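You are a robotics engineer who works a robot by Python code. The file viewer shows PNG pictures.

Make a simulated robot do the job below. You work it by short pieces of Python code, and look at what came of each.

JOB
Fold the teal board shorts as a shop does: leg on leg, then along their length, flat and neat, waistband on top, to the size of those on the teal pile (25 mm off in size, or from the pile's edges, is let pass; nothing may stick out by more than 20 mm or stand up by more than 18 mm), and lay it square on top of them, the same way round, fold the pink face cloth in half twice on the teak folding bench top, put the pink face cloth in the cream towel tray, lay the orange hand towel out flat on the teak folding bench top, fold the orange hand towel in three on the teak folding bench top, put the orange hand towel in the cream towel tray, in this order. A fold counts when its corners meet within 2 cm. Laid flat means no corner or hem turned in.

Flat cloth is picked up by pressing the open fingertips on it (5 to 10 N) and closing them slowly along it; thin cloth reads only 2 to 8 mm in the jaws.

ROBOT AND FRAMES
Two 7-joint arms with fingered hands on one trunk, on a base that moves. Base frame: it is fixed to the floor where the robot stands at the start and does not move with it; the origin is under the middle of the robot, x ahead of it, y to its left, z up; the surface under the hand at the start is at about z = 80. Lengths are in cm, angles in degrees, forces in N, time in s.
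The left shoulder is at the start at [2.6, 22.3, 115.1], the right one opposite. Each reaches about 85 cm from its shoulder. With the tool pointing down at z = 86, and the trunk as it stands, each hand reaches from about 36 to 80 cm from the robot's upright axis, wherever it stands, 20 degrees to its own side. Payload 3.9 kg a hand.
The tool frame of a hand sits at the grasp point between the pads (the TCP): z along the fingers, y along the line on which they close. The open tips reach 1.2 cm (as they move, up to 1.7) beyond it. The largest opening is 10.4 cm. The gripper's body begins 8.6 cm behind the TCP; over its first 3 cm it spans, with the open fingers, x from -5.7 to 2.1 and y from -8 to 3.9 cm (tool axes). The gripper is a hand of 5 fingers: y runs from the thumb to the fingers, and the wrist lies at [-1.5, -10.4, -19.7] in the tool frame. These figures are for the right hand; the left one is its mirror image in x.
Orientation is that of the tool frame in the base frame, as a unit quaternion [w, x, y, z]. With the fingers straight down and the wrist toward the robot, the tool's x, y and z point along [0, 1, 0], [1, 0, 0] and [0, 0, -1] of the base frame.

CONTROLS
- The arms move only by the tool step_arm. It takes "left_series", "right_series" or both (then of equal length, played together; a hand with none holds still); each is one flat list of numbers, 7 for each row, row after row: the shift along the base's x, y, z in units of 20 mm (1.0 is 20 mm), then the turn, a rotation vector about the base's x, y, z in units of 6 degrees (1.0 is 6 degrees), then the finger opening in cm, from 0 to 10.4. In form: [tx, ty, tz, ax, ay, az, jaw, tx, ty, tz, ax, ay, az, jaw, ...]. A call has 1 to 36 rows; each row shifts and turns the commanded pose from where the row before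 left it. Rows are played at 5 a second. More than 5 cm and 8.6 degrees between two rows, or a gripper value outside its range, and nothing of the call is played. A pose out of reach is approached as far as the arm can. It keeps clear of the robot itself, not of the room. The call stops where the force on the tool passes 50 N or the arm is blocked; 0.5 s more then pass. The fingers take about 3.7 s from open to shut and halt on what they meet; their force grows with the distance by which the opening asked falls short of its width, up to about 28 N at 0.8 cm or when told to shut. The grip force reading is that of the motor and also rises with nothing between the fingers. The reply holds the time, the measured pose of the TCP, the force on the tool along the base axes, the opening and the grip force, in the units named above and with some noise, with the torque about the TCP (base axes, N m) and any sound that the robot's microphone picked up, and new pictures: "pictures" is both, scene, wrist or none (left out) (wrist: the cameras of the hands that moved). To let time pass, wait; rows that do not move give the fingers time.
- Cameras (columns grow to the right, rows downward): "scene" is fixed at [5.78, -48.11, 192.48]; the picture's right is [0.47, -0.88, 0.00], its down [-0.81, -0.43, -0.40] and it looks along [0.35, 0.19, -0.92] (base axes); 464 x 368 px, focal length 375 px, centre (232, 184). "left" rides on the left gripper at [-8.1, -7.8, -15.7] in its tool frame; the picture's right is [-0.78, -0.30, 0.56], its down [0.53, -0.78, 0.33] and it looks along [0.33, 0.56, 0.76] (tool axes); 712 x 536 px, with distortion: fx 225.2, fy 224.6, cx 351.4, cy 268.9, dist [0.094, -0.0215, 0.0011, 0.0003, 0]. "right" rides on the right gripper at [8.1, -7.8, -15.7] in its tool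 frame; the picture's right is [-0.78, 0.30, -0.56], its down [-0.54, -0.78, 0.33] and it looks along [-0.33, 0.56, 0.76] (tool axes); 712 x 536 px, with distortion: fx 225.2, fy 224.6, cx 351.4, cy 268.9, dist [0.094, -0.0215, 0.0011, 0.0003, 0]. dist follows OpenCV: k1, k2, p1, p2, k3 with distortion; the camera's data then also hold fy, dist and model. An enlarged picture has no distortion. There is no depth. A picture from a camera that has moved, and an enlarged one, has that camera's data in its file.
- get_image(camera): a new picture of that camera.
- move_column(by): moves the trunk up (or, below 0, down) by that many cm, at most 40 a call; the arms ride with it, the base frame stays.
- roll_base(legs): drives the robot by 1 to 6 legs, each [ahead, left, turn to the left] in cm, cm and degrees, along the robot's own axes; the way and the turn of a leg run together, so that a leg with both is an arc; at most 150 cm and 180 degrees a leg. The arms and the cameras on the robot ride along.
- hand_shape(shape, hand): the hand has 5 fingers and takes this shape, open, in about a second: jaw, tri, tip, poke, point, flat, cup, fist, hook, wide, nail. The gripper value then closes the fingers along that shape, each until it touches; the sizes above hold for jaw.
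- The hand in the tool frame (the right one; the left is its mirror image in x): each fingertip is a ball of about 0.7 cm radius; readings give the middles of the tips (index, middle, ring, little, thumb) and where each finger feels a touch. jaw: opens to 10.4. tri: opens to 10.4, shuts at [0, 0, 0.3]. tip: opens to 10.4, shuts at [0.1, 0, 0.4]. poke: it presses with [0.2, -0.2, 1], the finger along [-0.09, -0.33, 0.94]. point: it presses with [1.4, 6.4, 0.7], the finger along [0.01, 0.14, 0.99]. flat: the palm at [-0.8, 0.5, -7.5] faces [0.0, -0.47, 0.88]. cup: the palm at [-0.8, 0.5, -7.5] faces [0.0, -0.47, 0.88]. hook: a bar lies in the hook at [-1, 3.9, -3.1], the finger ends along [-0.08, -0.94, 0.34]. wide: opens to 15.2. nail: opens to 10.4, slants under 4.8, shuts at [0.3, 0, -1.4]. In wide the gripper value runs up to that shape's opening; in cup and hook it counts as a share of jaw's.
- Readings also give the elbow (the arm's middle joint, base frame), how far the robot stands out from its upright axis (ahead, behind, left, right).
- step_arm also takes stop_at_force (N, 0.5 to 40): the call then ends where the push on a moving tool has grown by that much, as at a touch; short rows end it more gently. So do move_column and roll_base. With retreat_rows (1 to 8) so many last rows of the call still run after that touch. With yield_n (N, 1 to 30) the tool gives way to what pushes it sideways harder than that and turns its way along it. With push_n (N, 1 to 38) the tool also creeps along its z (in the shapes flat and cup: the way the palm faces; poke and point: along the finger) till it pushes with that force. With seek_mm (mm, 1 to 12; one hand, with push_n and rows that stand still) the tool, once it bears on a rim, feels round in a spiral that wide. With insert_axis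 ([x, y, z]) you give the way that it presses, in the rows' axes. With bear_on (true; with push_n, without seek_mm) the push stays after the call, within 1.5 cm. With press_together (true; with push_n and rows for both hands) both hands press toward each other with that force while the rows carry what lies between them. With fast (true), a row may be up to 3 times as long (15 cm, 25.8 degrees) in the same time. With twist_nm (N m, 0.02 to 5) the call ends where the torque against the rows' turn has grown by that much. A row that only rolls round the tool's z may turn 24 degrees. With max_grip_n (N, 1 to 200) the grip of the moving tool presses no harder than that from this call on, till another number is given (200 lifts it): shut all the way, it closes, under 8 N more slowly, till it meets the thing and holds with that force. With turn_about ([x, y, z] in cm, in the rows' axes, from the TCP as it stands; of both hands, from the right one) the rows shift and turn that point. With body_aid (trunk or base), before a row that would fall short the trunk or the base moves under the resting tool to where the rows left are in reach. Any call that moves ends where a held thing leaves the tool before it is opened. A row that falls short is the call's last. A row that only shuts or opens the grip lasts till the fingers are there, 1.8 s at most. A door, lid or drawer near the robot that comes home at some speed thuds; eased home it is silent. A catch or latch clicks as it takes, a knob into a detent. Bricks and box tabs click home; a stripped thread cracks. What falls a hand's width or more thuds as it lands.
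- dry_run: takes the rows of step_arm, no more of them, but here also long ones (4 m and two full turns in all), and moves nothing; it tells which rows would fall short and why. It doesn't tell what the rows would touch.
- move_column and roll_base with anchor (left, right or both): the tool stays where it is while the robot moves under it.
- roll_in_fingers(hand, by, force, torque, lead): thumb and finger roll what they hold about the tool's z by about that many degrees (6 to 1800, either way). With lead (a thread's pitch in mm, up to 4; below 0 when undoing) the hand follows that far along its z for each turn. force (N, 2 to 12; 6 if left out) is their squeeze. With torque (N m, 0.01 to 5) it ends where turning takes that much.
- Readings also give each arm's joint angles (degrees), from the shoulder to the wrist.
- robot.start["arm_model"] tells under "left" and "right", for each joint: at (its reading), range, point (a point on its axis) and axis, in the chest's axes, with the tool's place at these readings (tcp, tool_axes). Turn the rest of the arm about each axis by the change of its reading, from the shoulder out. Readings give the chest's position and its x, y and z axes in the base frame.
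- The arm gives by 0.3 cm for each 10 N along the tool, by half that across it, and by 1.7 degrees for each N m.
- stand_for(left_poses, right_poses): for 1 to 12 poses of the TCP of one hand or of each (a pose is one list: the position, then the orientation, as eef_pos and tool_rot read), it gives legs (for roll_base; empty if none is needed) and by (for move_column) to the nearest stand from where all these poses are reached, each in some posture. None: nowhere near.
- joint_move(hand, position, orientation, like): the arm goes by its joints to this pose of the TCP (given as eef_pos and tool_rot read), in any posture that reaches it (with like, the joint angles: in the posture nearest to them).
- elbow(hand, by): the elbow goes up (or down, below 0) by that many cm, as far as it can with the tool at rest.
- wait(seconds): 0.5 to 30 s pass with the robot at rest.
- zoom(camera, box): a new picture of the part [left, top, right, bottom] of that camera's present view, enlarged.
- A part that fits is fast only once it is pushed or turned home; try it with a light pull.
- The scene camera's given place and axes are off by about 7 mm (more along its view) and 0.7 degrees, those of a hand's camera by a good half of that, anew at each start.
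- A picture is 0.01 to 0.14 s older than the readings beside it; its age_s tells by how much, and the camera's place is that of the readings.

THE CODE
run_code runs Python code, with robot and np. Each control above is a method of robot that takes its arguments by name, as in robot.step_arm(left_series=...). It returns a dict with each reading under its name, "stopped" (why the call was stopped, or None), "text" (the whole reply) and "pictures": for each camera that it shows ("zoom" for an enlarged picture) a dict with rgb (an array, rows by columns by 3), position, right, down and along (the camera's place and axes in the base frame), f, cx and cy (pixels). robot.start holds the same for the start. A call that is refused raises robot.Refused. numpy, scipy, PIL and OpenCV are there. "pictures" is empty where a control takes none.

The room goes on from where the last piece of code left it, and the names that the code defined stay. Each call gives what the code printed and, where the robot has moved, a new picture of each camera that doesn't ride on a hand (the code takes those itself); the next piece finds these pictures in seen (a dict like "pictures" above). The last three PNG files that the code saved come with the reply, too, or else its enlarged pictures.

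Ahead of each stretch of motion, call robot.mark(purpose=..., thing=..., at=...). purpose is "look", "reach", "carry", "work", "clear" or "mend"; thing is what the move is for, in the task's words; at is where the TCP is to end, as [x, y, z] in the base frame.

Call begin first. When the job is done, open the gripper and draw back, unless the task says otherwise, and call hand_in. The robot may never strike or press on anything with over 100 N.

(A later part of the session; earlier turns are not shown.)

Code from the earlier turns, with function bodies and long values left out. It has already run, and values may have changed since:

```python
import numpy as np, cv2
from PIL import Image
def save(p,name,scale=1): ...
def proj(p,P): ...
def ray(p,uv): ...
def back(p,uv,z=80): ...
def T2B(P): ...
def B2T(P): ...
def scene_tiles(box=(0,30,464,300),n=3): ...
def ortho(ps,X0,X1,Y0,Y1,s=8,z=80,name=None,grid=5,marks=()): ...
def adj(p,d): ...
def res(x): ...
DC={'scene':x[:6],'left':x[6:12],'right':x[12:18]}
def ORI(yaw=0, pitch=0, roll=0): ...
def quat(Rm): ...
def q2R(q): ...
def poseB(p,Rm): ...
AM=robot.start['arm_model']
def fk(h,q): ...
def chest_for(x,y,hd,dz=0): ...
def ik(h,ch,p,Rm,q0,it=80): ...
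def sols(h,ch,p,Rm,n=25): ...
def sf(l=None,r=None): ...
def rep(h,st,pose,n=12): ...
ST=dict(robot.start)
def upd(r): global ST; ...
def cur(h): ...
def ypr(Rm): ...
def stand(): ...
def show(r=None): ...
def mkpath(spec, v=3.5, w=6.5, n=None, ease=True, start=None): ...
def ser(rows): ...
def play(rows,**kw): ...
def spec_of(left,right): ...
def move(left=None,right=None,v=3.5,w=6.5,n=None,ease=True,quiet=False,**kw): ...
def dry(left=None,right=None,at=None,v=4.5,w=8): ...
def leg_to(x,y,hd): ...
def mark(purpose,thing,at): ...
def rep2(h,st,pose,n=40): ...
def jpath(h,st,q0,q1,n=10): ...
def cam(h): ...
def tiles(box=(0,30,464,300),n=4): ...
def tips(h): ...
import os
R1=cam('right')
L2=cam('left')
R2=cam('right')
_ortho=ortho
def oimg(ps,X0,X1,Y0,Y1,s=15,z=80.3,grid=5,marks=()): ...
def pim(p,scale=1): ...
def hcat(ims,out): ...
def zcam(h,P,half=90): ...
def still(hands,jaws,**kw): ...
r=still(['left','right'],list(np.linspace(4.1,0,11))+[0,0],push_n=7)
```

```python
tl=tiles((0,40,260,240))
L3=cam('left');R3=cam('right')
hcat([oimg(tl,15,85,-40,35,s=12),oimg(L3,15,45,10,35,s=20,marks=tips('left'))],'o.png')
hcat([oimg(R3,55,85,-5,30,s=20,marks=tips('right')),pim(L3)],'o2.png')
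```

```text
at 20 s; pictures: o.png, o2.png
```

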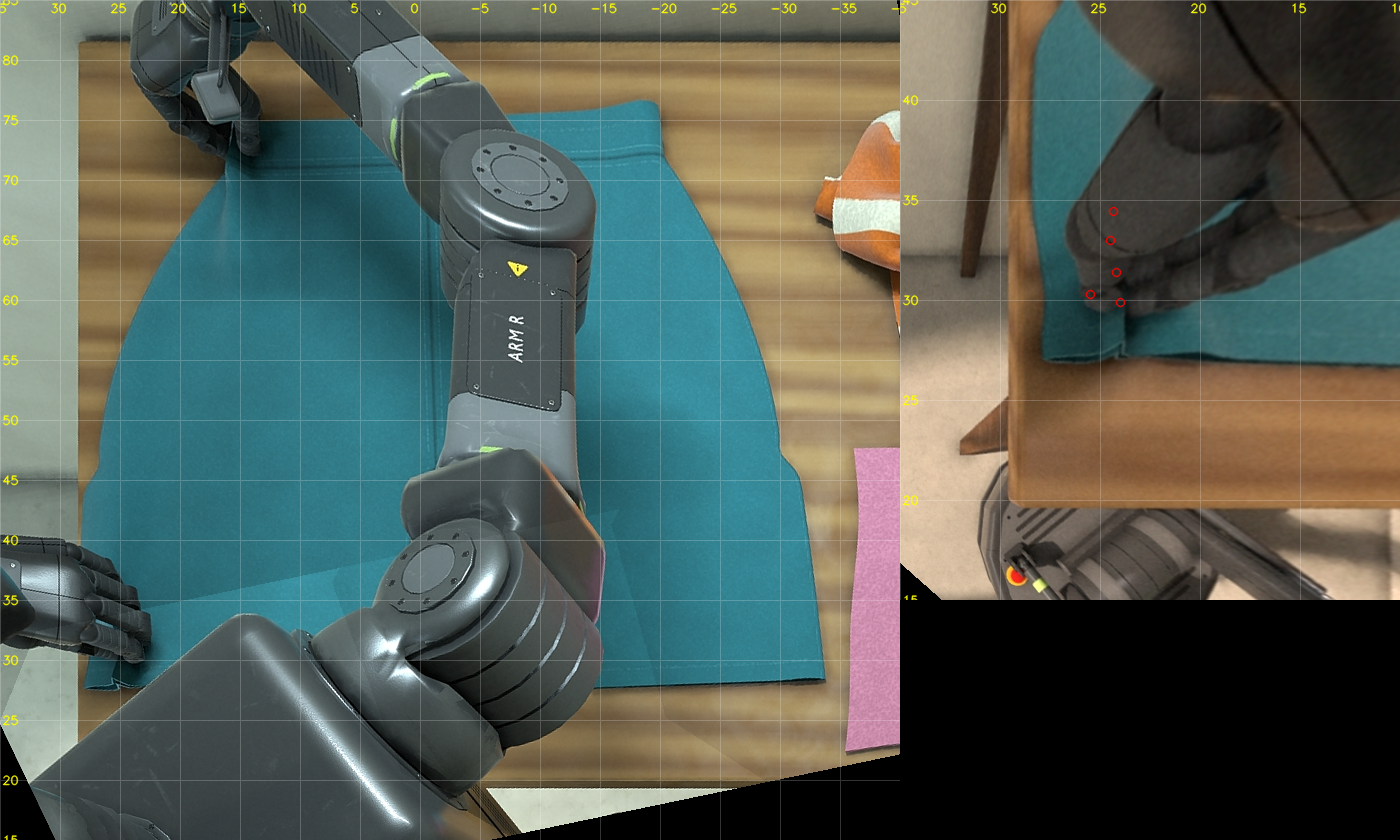

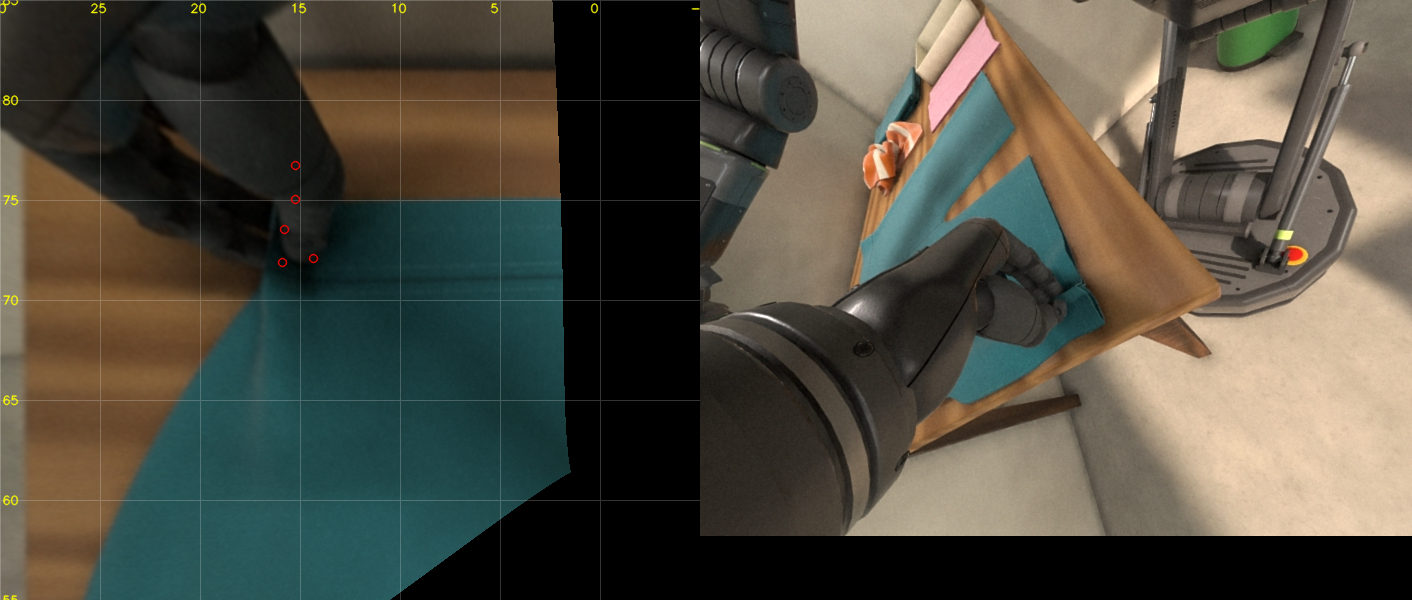

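```python
def arc(p0,p1,h,a,z0=None):
    p0=np.array(p0,float);p1=np.array(p1,float);t=np.radians(a);u=(1-np.cos(t))/2
    p=p0*(1-u)+p1*u; p[2]+=h*np.sin(t); return p
Lp0=[30.27,25.18,81.2];Lp1=[32.1,-28.3,82.5];Rp0=[72.36,14.69,81.35];Rp1=[73.4,-15.1,82.5]
angs=[25,45,65,90]
lw=[(arc(Lp0,Lp1,21,a),ORI(-90,0)) for a in angs]
rw=[(arc(Rp0,Rp1,12,a),ORI(85,a/90*15)) for a in angs]
dry(left=lw,right=rw)
for a in angs: rep('left',(3.6,-2.9,39.7),lw[angs.index(a)])
for B in [(3,-25,20),(3,-28,15),(3,-30,20),(3,-24,25)]:
    print(B);rep('left',B,lw[-1]);rep('right',B,rw[-1]);rep('left',B,(Lp1,ORI(-90,-20)));rep('right',B,(Rp1,ORI(85,35)))
```

```text
rows 9 every row is in reach
  left d=44.0 [(29, [107, 25, -118, 99, -40, 55, 98], [6, 45, 121]), (27, [67, 26, -64, 99, 101, -88, -61], [4, 44, 102])]
  left d=42.1 [(39, [109, 23, -108, 104, -43, 57, 112], [7, 44, 123]), (21, [69, 18, -58, 104, 100, -94, -47], [8, 42, 103])]
  left d=41.2 [(38, [112, 15, -100, 106, -45, 55, 126], [11, 41, 125]), (14, [67, 3, -51, 106, 94, -101, -33], [14, 36, 101])]
  left d=42.5 [(23, [113, 0, -93, 103, -50, 51, 143], [17, 34, 126]), (4, [60, -19, -49, 103, 78, -109, -23], [20, 24, 100])]
(3, -25, 20)
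  left d=37.2 [(29, [97, 53, -80, 115, -56, 75, 132], [10, 28, 117]), (22, [72, 44, -48, 115, 112, -93, -38], [13, 26, 107])]
  right d=66.7 []
  left d=43.2 [(6, [58, -3, -79, 101, -120, 91, 166], [25, 3, 96]), (3, [34, -13, -58, 101, 35, -112, -33], [17, -6, 88])]
  right d=64.6 []
(3, -28, 15)
  left d=36.4 [(27, [92, 63, -74, 117, -55, 79, 130], [9, 26, 115]), (24, [70, 56, -46, 117, 117, -91, -43], [11, 25, 109])]
  right d=70.0 []
  left d=40.3 [(3, [59, 6, -78, 108, -118, 90, 169], [26, 3, 97]), (3, [35, -4, -56, 108, 40, -112, -29], [19, -5, 88])]
  right d=66.9 []
(3, -30, 20)
  left d=39.1 [(33, [96, 58, -80, 111, -53, 80, 124], [7, 24, 116]), (23, [76, 53, -53, 111, 118, -92, -48], [9, 23, 110])]
  right d=69.0 []
  left d=40.9 [(4, [68, 6, -86, 107, -110, 82, 168], [25, 4, 101]), (3, [36, -5, -56, 107, 42, -112, -33], [17, -6, 88])]
  right d=65.5 []
(3, -24, 25)
  left d=38.9 [(33, [101, 45, -85, 111, -53, 73, 130], [9, 28, 118]), (22, [74, 36, -51, 111, 110, -93, -39], [12, 25, 107])]
  right d=64.3 []
  left d=45.0 [(9, [58, -9, -80, 96, -120, 91, 163], [23, 2, 97]), (3, [32, -19, -60, 96, 32, -112, -37], [15, -7, 89])]
  right d=62.8 [(18, [64, 22, -39, 20, 122, -66, -98], [45, -41, 101]), (18, [67, 7, 67, 20, 16, -82, -104], [44, -36, 102])]
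at 20 s; pictures: scene
```

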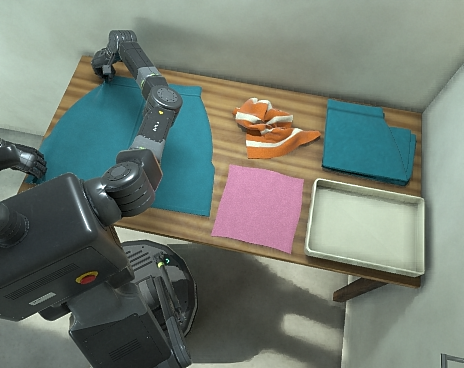

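```python
def best(h,st,pose):
    ch=chest_for(*st); rg=np.array(AM[h]['range']); b=(-1,None,None)
    for q0 in ([60,30,-70,95,70,-80,-20],[95,10,-105,95,90,-50,-20],[40,20,-45,80,60,-80,-20],[70,40,-60,100,20,-80,60]):
        q,e,pts=ik(h,ch,*pose,q0,it=40)
        m=np.minimum(q-rg[:,0],rg[:,1]-q).min()
        if e<.1 and q[5]<0 and m>b[0]: b=(m,q,pts[3])
    return b
lap=(arc(Lp0,Lp1,20,90),ORI(-85,5)); rap=(arc(Rp0,Rp1,12,90),ORI(78,10,-8))
lend=(Lp1,ORI(-85,-15)); rend=(Rp1,ORI(78,30,-5))
out=[]
for x0 in(5,8):
  for y0 in(-18,-22,-26):
    for hd in(15,22,30):
        ms=[best('left',(x0,y0,hd),lap)[0],best('right',(x0,y0,hd),rap)[0],best('left',(x0,y0,hd),lend)[0],best('right',(x0,y0,hd),rend)[0]]
        print((x0,y0,hd),np.round(ms))
```

```text
(5, -18, 15) [15. 32. 17. 44.]
(5, -18, 22) [20. 46. 11. 52.]
(5, -18, 30) [27. 59.  5. 61.]
(5, -22, 15) [17. 21. 24. 41.]
(5, -22, 22) [23. 38. 18. 54.]
(5, -22, 30) [30. 53. 12. 58.]
(5, -26, 15) [20. -1. 31. 37.]
(5, -26, 22) [26. 28. 25. 49.]
(5, -26, 30) [33. 46. 18. 56.]
(8, -18, 15) [ 9. 38. 17. 52.]
(8, -18, 22) [14. 50. 12. 54.]
(8, -18, 30) [21. 62.  6. 64.]
(8, -22, 15) [11. 30. 24. 48.]
(8, -22, 22) [17. 43. 19. 58.]
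(8, -22, 30) [23. 55. 13. 60.]
(8, -26, 15) [15. 19. 26. 42.]
(8, -26, 22) [20. 35. 26. 54.]
(8, -26, 30) [27. 50. 20. 58.]
at 20 s; pictures: none, as the robot has not moved
```

```python
angs=[25,45,65,85]
lw=[(arc(Lp0,Lp1,20,a),ORI(-90+5*a/85,5*a/85)) for a in angs]
rw=[(arc(Rp0,Rp1,12,a),ORI(85-7*a/85,a/85*10,-8*a/85)) for a in angs]
mark('work','teal board shorts',Lp1)
r=move(left=lw,right=rw,v=2.6)
L4=cam('left');R4=cam('right')
hcat([pim(L4),pim(R4)],'h.png')
save(robot.zoom(camera='scene',box=[0,30,260,240])['pictures']['zoom'],'z.png',2)
```

```text
stopped: None
t 23.7 stand [ 3.59 -2.85 39.7 ] chest z 115.3
left [ 31.08   0.8  101.3 ] ypr [-85.    4.5  -0.5] w 0.61 gf 27.1 F [ 0.4  0.3 -0.5] elb [ 16.  37. 110.] q [ 83   4 -71 107 102 -72 -24]
right [72.75  1.04 93.41] ypr [78.2  9.5 -7.9] w 0.45 gf 28.6 F [-0.7  0.4 -0.8] elb [ 48. -33. 107.] q [ 53  66 -41  84  91 -56 -35]
at 25 s; pictures: scene, h.png, z.png
```

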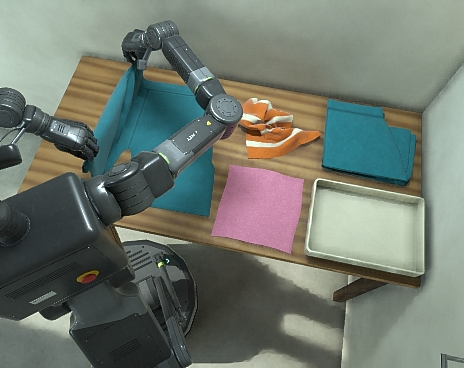

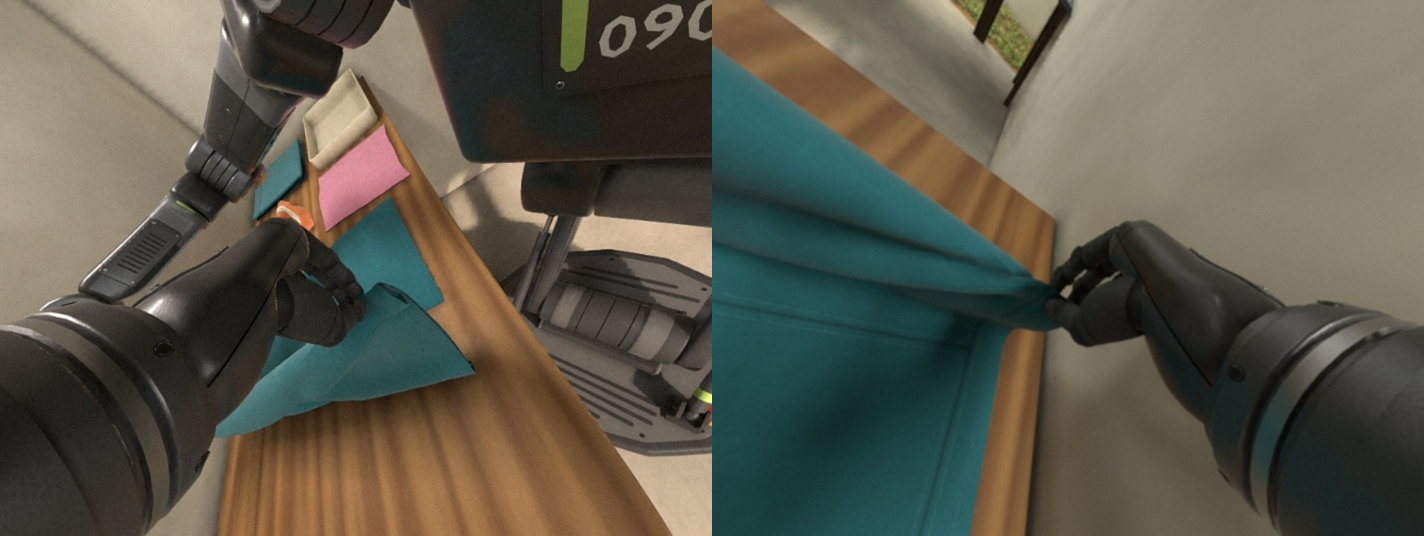

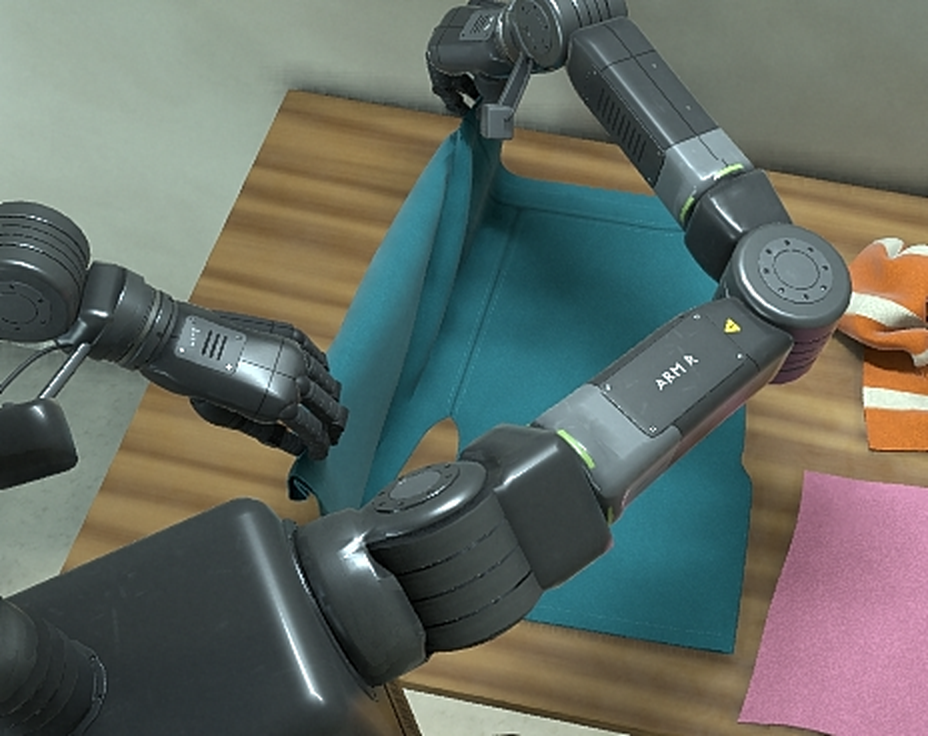

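```python
r=upd(robot.roll_base(legs=[leg_to(6,-26,24)],anchor='both')); show(r)
angs=[110,135,155,170]
def lo(a): u=(a-85)/95; return ORI(-85,5-23*u)
def ro(a): u=(a-85)/95; return ORI(78+4*u,10+25*u,-8+5*u)
lw=[(arc(Lp0,Lp1,20,a),lo(a)) for a in angs]
rw=[(arc(Rp0,Rp1,12,a),ro(a)) for a in angs]
dry(left=lw+[(Lp1,lo(180))],right=rw+[(Rp1,ro(180))])
```

```text
stopped: None
t 30.3 stand [  6.16 -26.18  24.  ] chest z 115.26
left [ 31.16   0.94 101.31] ypr [-84.7   4.6  -0.1] w 0.61 gf 27.9 F [ 0.9  0.2 -0.7] elb [  7.  27. 109.] q [ 73  54 -55 116 118 -84 -47]
right [72.92  1.19 93.42] ypr [78.   9.5 -8.3] w 0.45 gf 27.7 F [-0.8 -0.2 -0.2] elb [ 47. -33. 109.] q [ 80   4 -54  35  73 -54 -38]
rows 9 every row is in reach
at 31 s; pictures: scene
```

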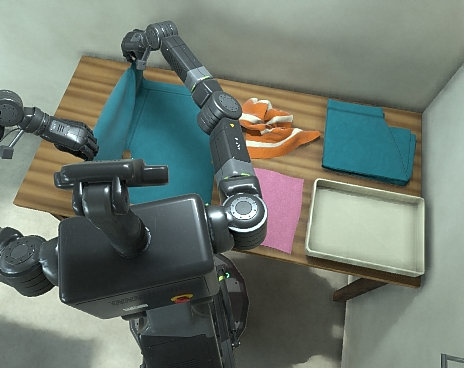

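```python
r=move(left=lw,right=rw,v=2.6)
L4=cam('left');R4=cam('right')
hcat([pim(L4),pim(R4)],'h.png')
tl=tiles((0,40,260,240))
hcat([oimg(tl,15,85,-40,15,s=12),oimg(L4,15,60,-45,10,s=14,marks=tips('left'))],'o.png')
```

```text
stopped: None
t 34.3 stand [  6.16 -26.18  24.  ] chest z 115.18
left [ 32.22 -28.09  85.97] ypr [-85.1 -15.9   0.2] w 0.61 gf 28.4 F [ 2.9  1.1 -0.2] elb [ 29.   7. 106.] q [ 76   1 -90 111  74 -74   0]
right [ 73.37 -15.08  84.51] ypr [81.6 32.5 -3.5] w 0.38 gf 28.2 F [-2.3 -0.7 -0.8] elb [ 44. -49.  96.] q [ 50  27 -31  55 101 -52 -73]
at 34 s; pictures: scene, h.png, o.png
```

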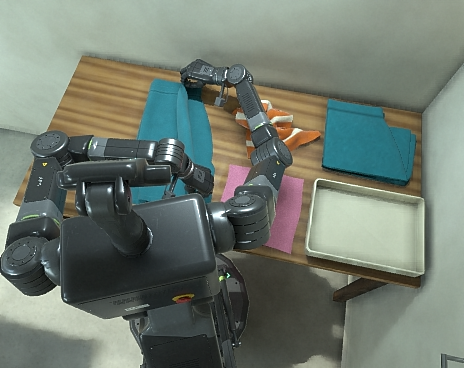

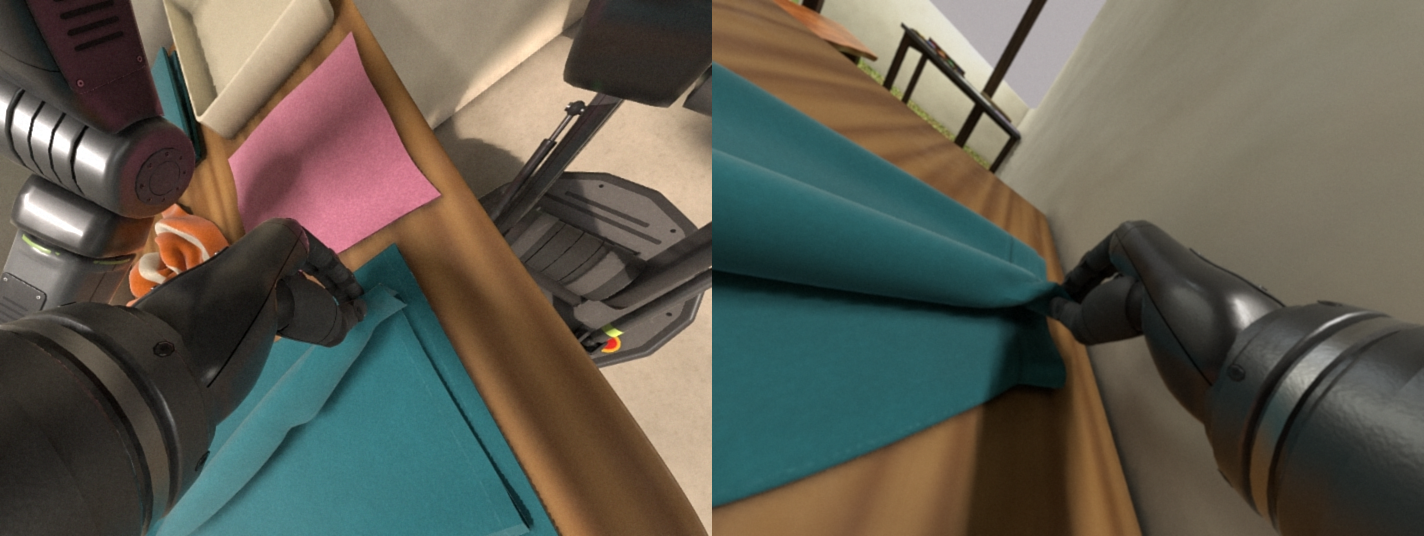

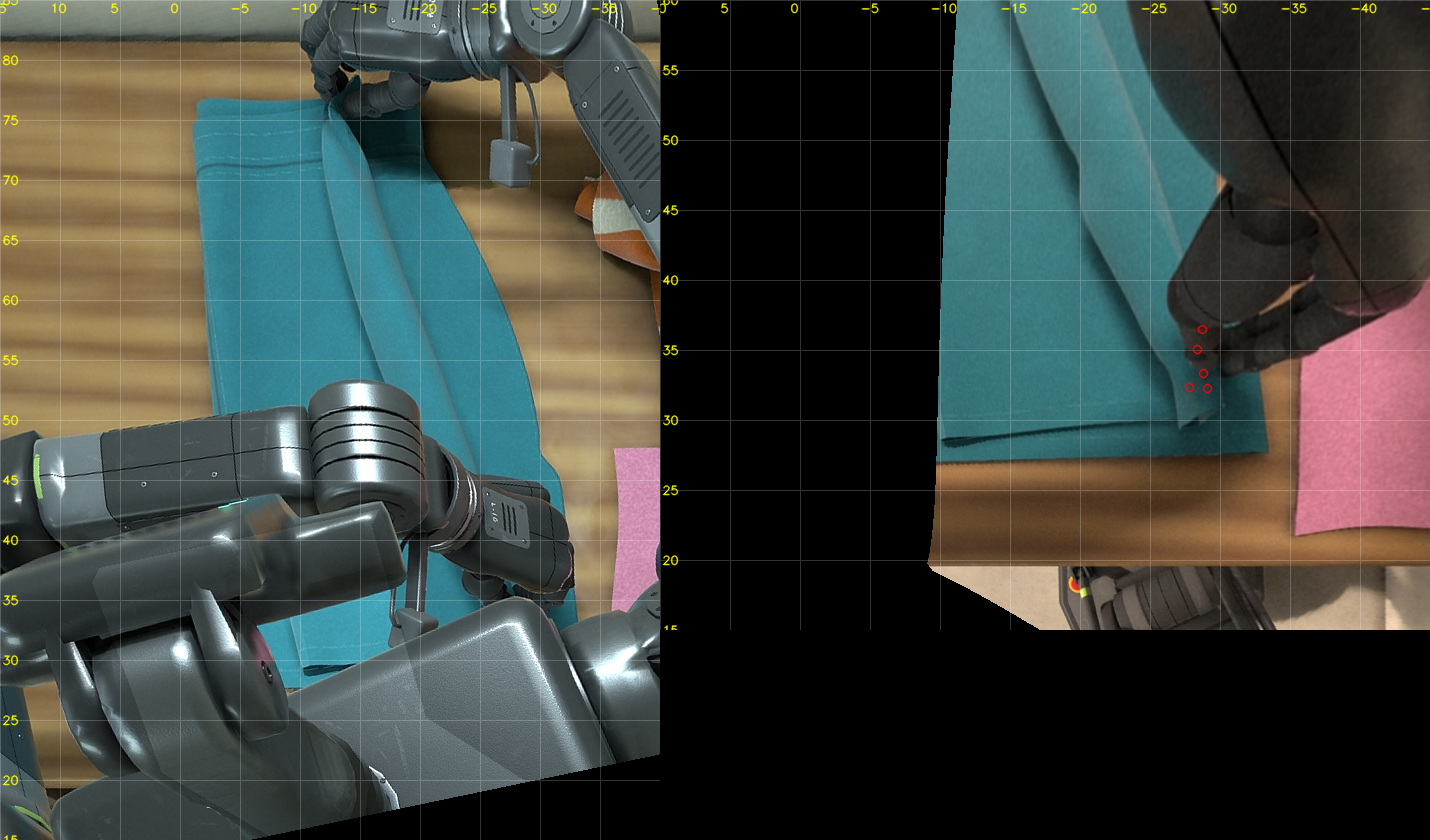

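```python
a=robot.zoom(camera='scene',box=[110,165,190,228])['pictures']['zoom']
b=robot.zoom(camera='scene',box=[130,60,230,140])['pictures']['zoom']
hcat([pim(a,1.5),pim(b,1.5)],'z.png')
c=robot.zoom(camera='left',box=[400,356,640,536])['pictures']['zoom']
hcat([pim(c),pim(zcam('right',cur('right')[0],90))],'h.png')
hcat([pim(zcam('left',cur('left')[0],130),1.5)],'h2.png')
```

```text
at 34 s; pictures: z.png, h.png, h2.png
```

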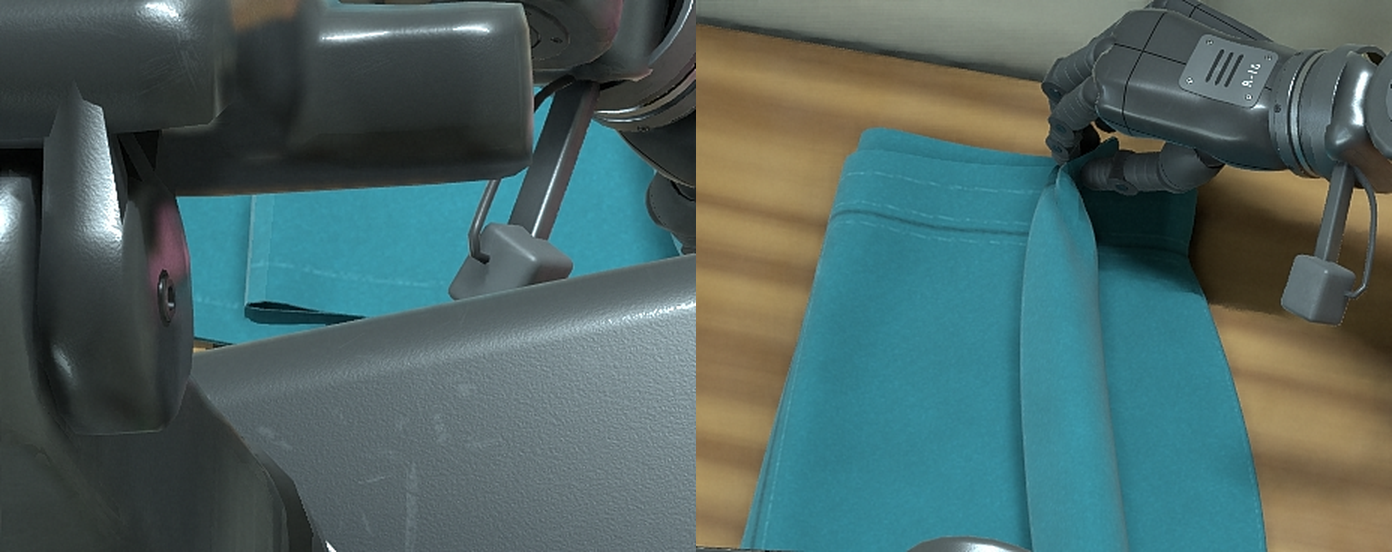

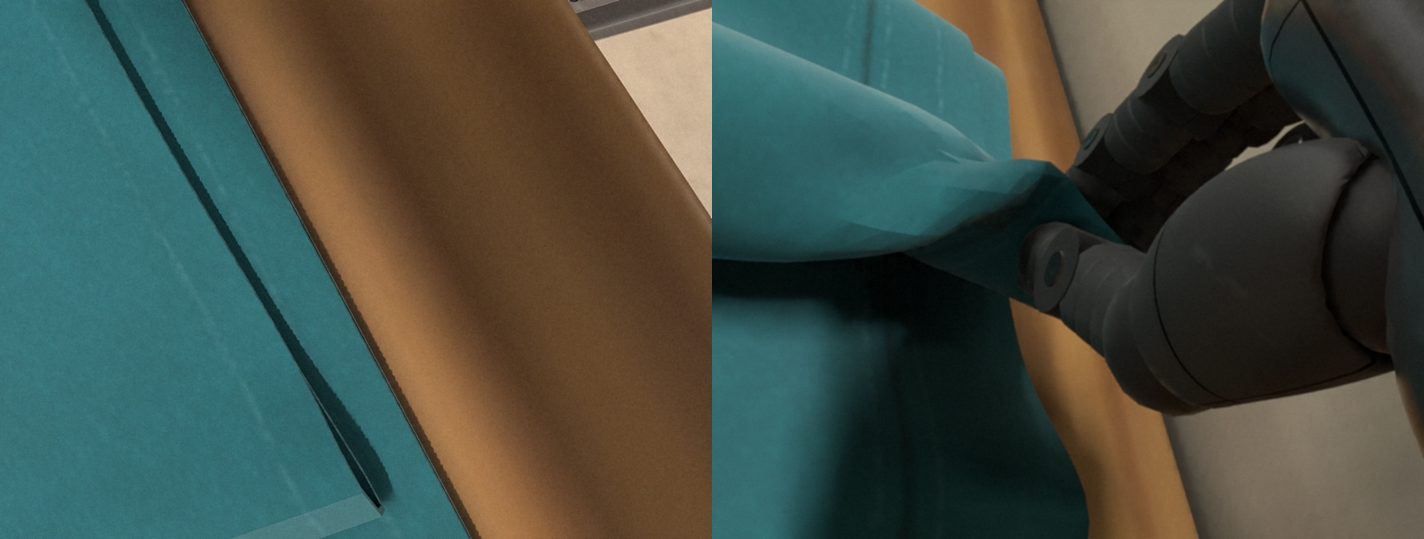

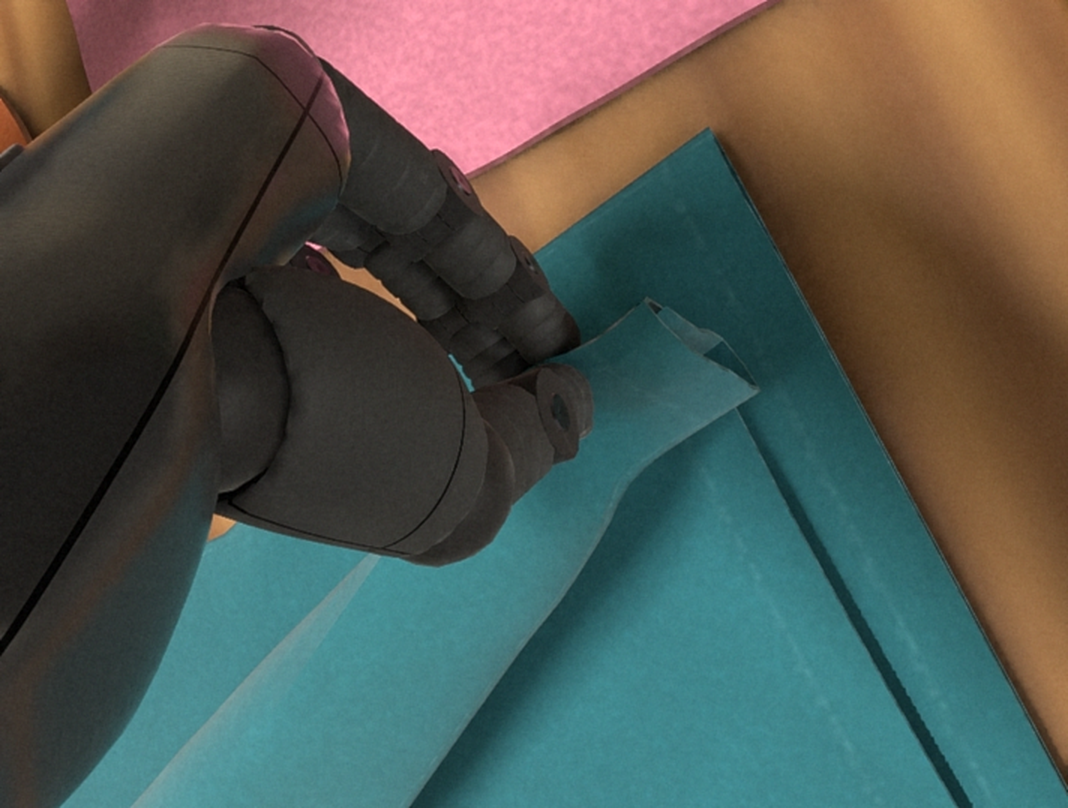

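```python
mark('mend','teal board shorts',[31.7,-26.5,83.6])
lw=[([31.7,-17,96],ORI(-85,-8)),([31.2,-6,104],ORI(-85,0)),([31,1.5,104],ORI(-85,5))]
rw=[([73,-9.5,91],ORI(80,22,-5)),([72.6,-3,96],ORI(78,12,-8)),([72.3,2.5,95.8],ORI(78,8,-8))]
lw2=[([31.2,-5.5,104.3],ORI(-85,0)),([31.5,-18,92],ORI(-85,-10))]
rw2=[([72.6,-3,95.8],ORI(78,12,-8)),([72.9,-10.7,88.5],ORI(80,25,-5))]
dry(left=lw+lw2,right=rw+rw2)
r=move(left=lw,right=rw,v=2.8)
tl=tiles((0,40,260,240))
hcat([oimg(tl,15,85,-40,25,s=12),pim(cam('left'))],'o.png')
```

```text
rows 16 every row is in reach
stopped: None
t 38.9 stand [  6.16 -26.18  24.  ] chest z 115.32
left [ 30.9    1.55 104.06] ypr [-85.    5.   -0.1] w 0.61 gf 28.5 F [ 0.5  0.1 -0.6] elb [  7.  27. 111.] q [ 77  54 -54 114 122 -86 -46]
right [72.37  2.56 95.81] ypr [77.9  7.7 -8.2] w 0.38 gf 28.1 F [-1.2 -0.2 -0.3] elb [ 47. -31. 111.] q [ 84   1 -54  30  72 -56 -37]
at 40 s; pictures: scene, o.png
```

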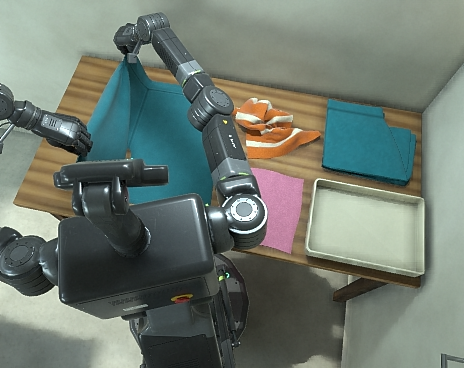

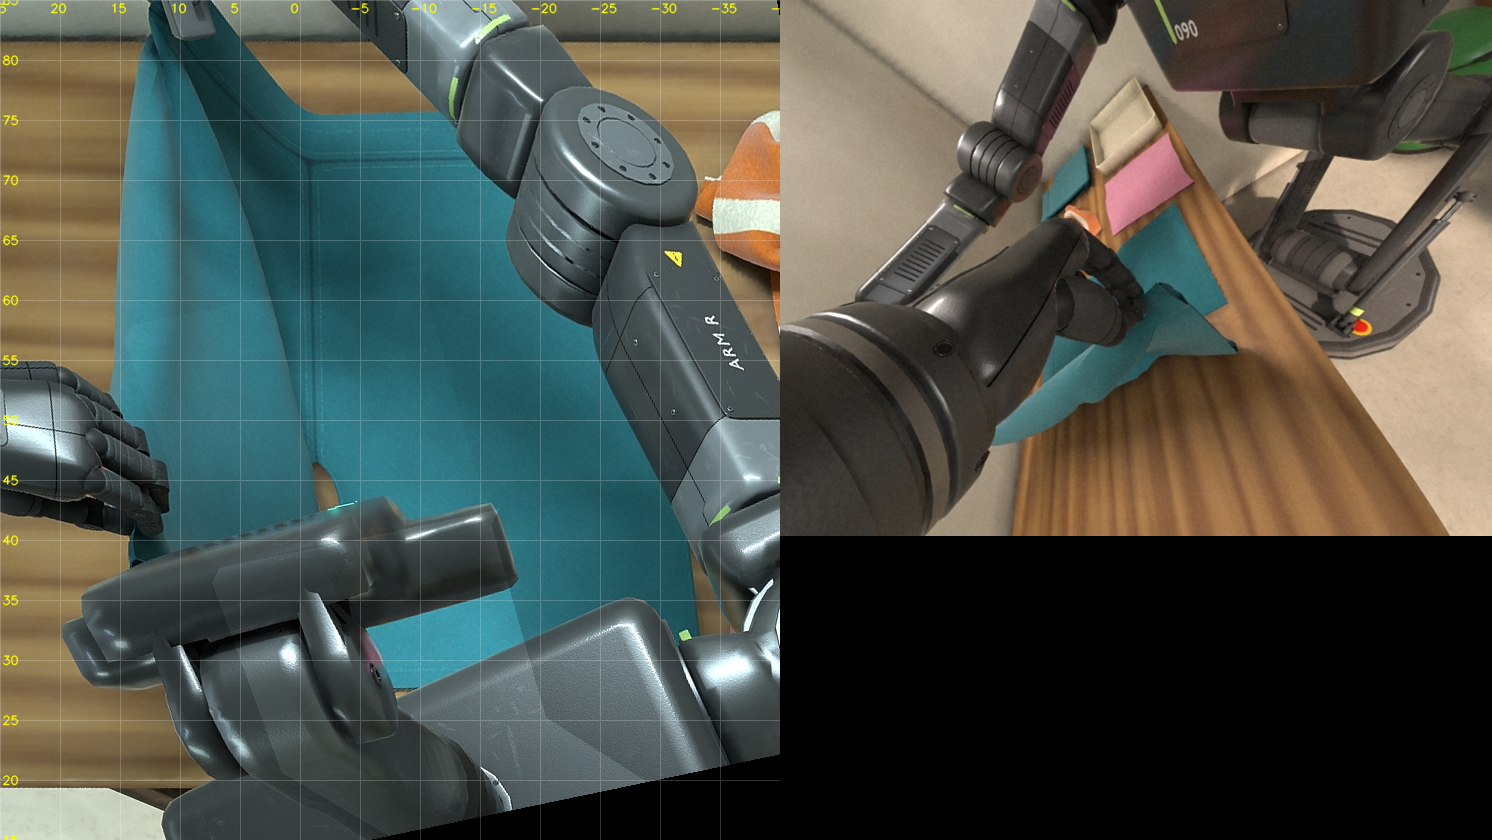

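```python
mark('work','teal board shorts',[31.7,-26.5,83.6])
lw2=[([31.2,-5.0,103.6],ORI(-85,0)),([31.5,-14,95],ORI(-85,-10)),([31.6,-23,86.5],ORI(-85,-18))]
rw2=[([72.6,-3,95.5],ORI(78,12,-8)),([72.8,-9,90],ORI(80,24,-5)),([73.0,-14.5,85],ORI(82,33,-3))]
r=move(left=lw2,right=rw2,v=2.6)
L4=cam('left');R4=cam('right')
tl=tiles((0,40,260,240))
hcat([oimg(tl,15,85,-40,15,s=12,z=80.6),oimg(L4,15,60,-45,10,s=14,z=80.6,marks=tips('left'))],'o.png')
hcat([pim(L4),pim(R4)],'h.png')
```

```text
stopped: None
t 44.1 stand [  6.16 -26.18  24.  ] chest z 115.2
left [ 31.63 -23.02  86.51] ypr [-85.1 -17.9  -0.2] w 0.58 gf 27.6 F [0.7 0.4 0.1] elb [ 27.  11. 106.] q [ 76   8 -88 116  76 -78  -3]
right [ 73.04 -14.54  85.06] ypr [82.2 33.1 -2.9] w 0.38 gf 28.0 F [-0.5  0.  -0.3] elb [ 44. -49.  96.] q [ 51  27 -32  55 103 -52 -73]
at 44 s; pictures: scene, o.png, h.png
```

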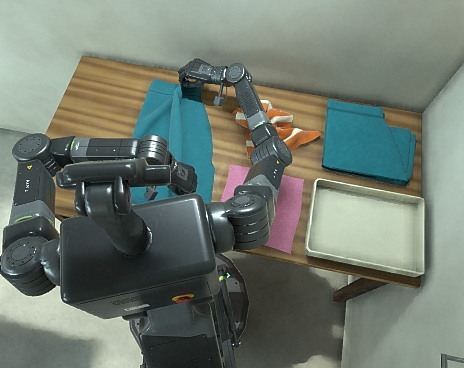

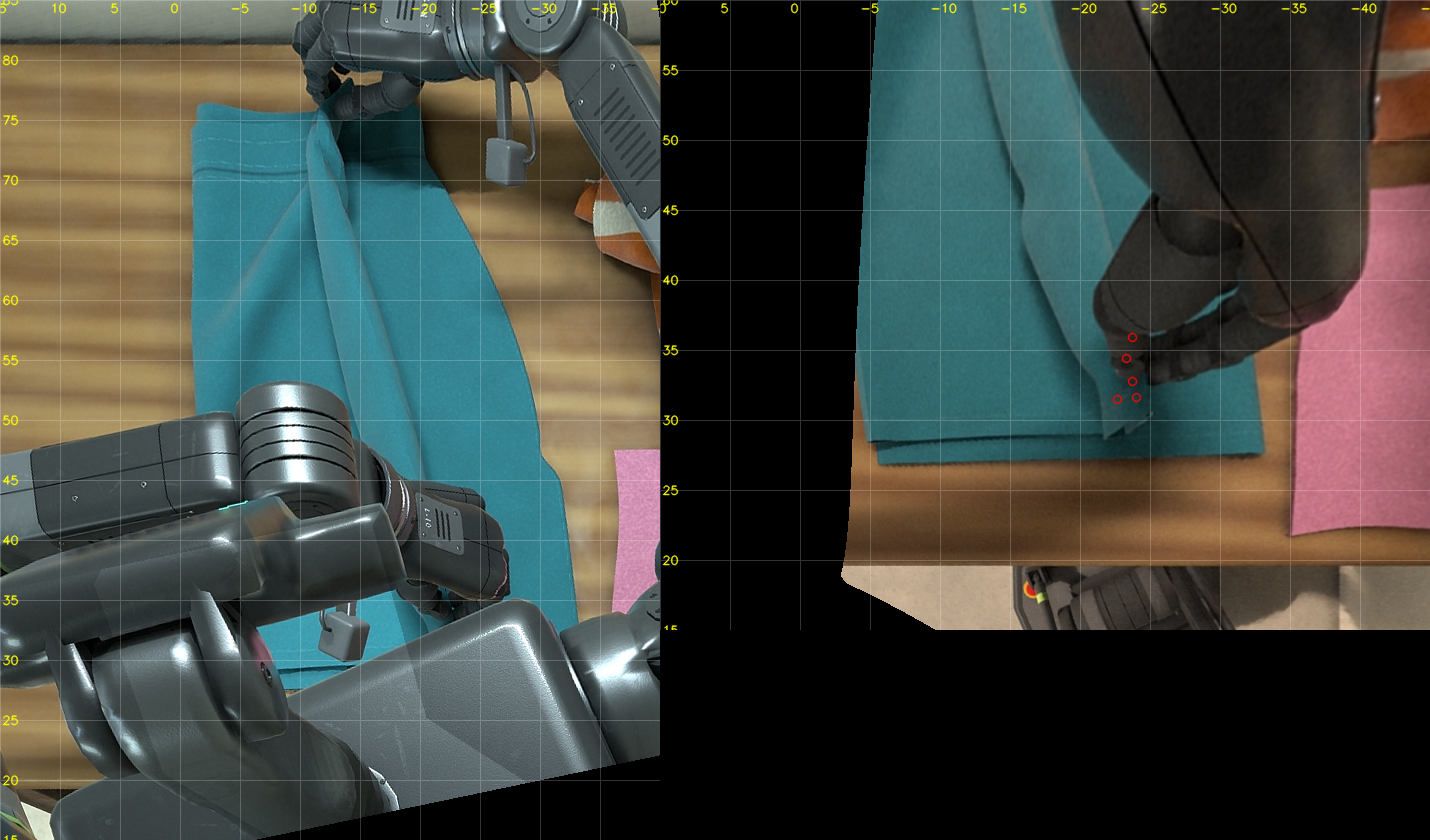

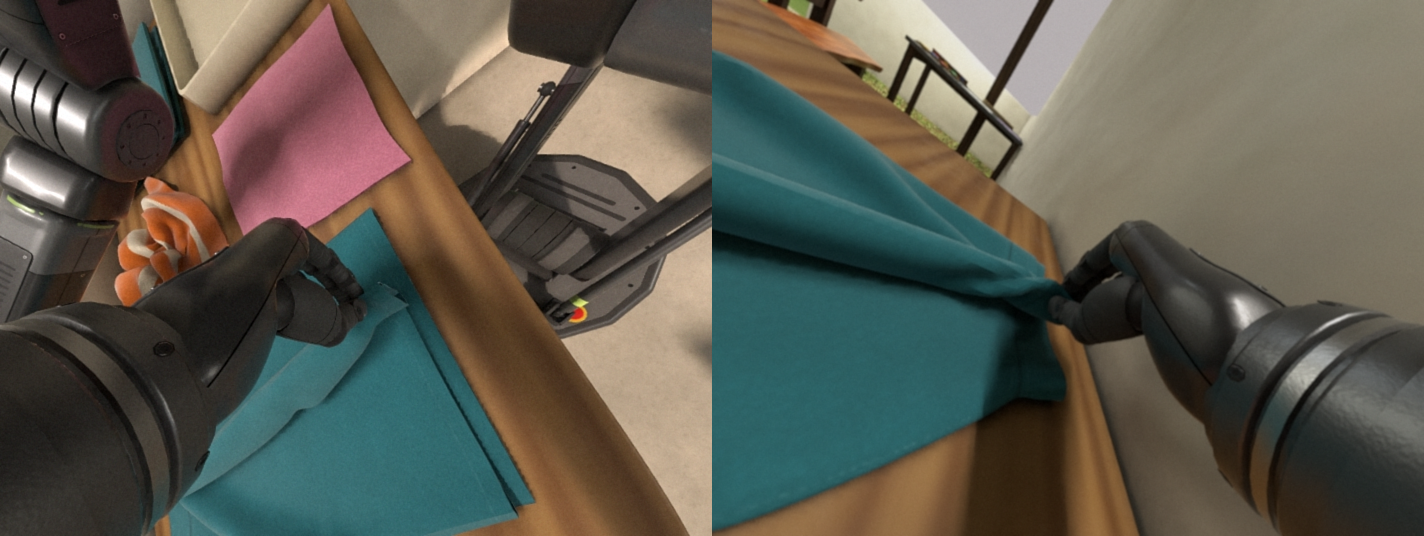

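```python
r=move(left=[([30.8,-27.5,82.8],ORI(-85,-20))],right=[([72.7,-16.8,83.0],ORI(82,33,-3))],n=5,quiet=True)
mark('clear','teal board shorts',[31,-34,86])
r=still(['left','right'],[1.5,3.2]); show(r)
hcat([pim(zcam('left',cur('left')[0],150)),pim(zcam('right',cur('right')[0],130))],'h.png')
tl=tiles((0,40,260,240))
hcat([oimg(tl,15,85,-40,15,s=12,z=80.6),oimg(cam('left'),15,60,-45,10,s=14,z=80.6,marks=tips('left'))],'o.png')
```

```text
stopped: None
t 47.2 stand [  6.16 -26.18  24.  ] chest z 115.2
left [ 30.84 -27.49  82.8 ] ypr [-85.  -20.1   0.4] w 3.1 gf 0.1 F [ 0.1 -0.1  0.2] elb [ 28.   6. 104.] q [ 73   0 -94 111  69 -77   2]
right [ 72.66 -16.79  83.  ] ypr [81.7 33.1 -2.7] w 3.23 gf 0.0 F [0.5 0.3 0. ] elb [ 43. -50.  95.] q [ 48  28 -30  56 104 -53 -76]
at 47 s; pictures: scene, h.png, o.png
```

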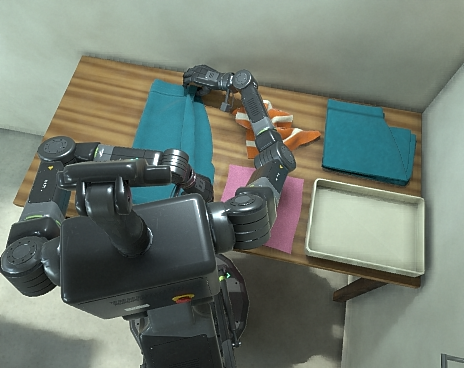

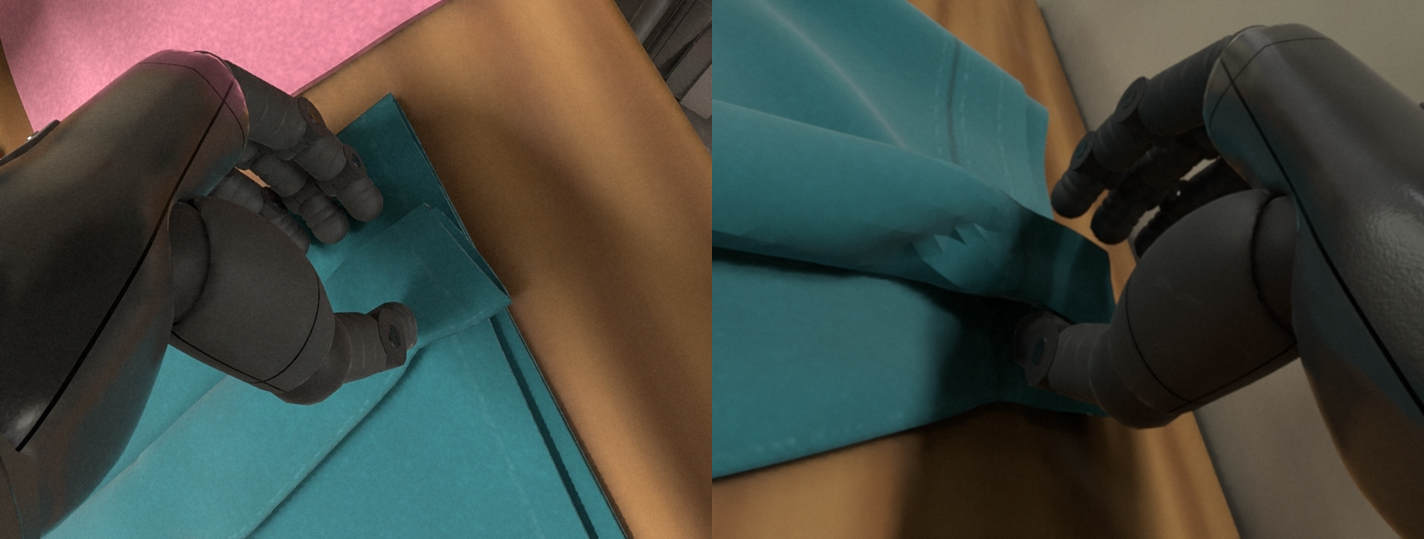

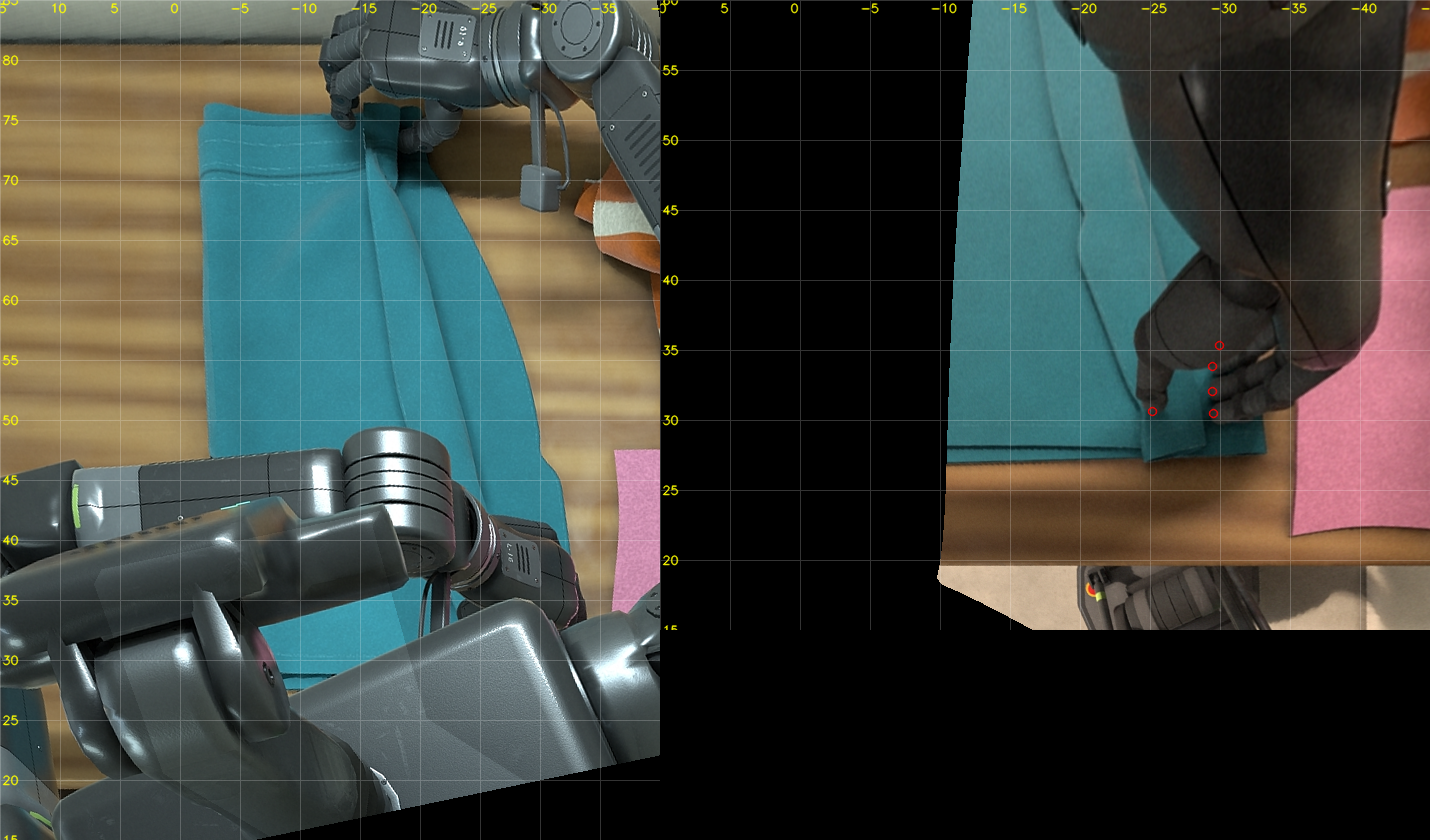

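```python
def at_tip(P,Rm,tip): return (np.array(P,float)-Rm@np.array(tip),Rm)
th=[0,-2.35,0.3]
Rl=ORI(-85,15);Rr=ORI(78,20)
lw=[at_tip([32.5,-22.5,84.5],ORI(-85,0),th),at_tip([35.5,-19.5,83.2],Rl,th),at_tip([35.5,-20.8,81.6],Rl,th)]
rw=[at_tip([70,-20,86],ORI(80,28),th),at_tip([58,-14.5,84],Rr,th),at_tip([56,-15.8,81.6],Rr,th)]
lw2=[at_tip([36,-32.5,81.6],Rl,th),at_tip([36,-35,84],Rl,th)]
rw2=[at_tip([57.5,-28,81.6],Rr,th),at_tip([58,-30,84.5],Rr,th)]
dry(left=lw+lw2,right=rw+rw2)
mark('work','teal board shorts',rw2[0][0])
r=move(left=lw,right=rw,v=3)
hcat([pim(zcam('left',cur('left')[0],150)),pim(zcam('right',cur('right')[0],130))],'h.png')
```

```text
rows 12 every row is in reach
stopped: None
t 49.9 stand [  6.16 -26.18  24.  ] chest z 115.24
left [ 35.64 -23.03  82.48] ypr [-84.9  15.1  -0.3] w 3.14 gf 0.0 F [ 0.5 -0.2  0.4] elb [18. 17. 98.] q [ 58  25 -81 109  88 -50 -39]
right [ 56.41 -13.68  82.67] ypr [78.  20.1 -0. ] w 3.26 gf 0.1 F [ 0.5 -0.4  0.3] elb [ 41. -57.  95.] q [ 40  40 -47 100  68 -42 -18]
at 50 s; pictures: scene, h.png
```

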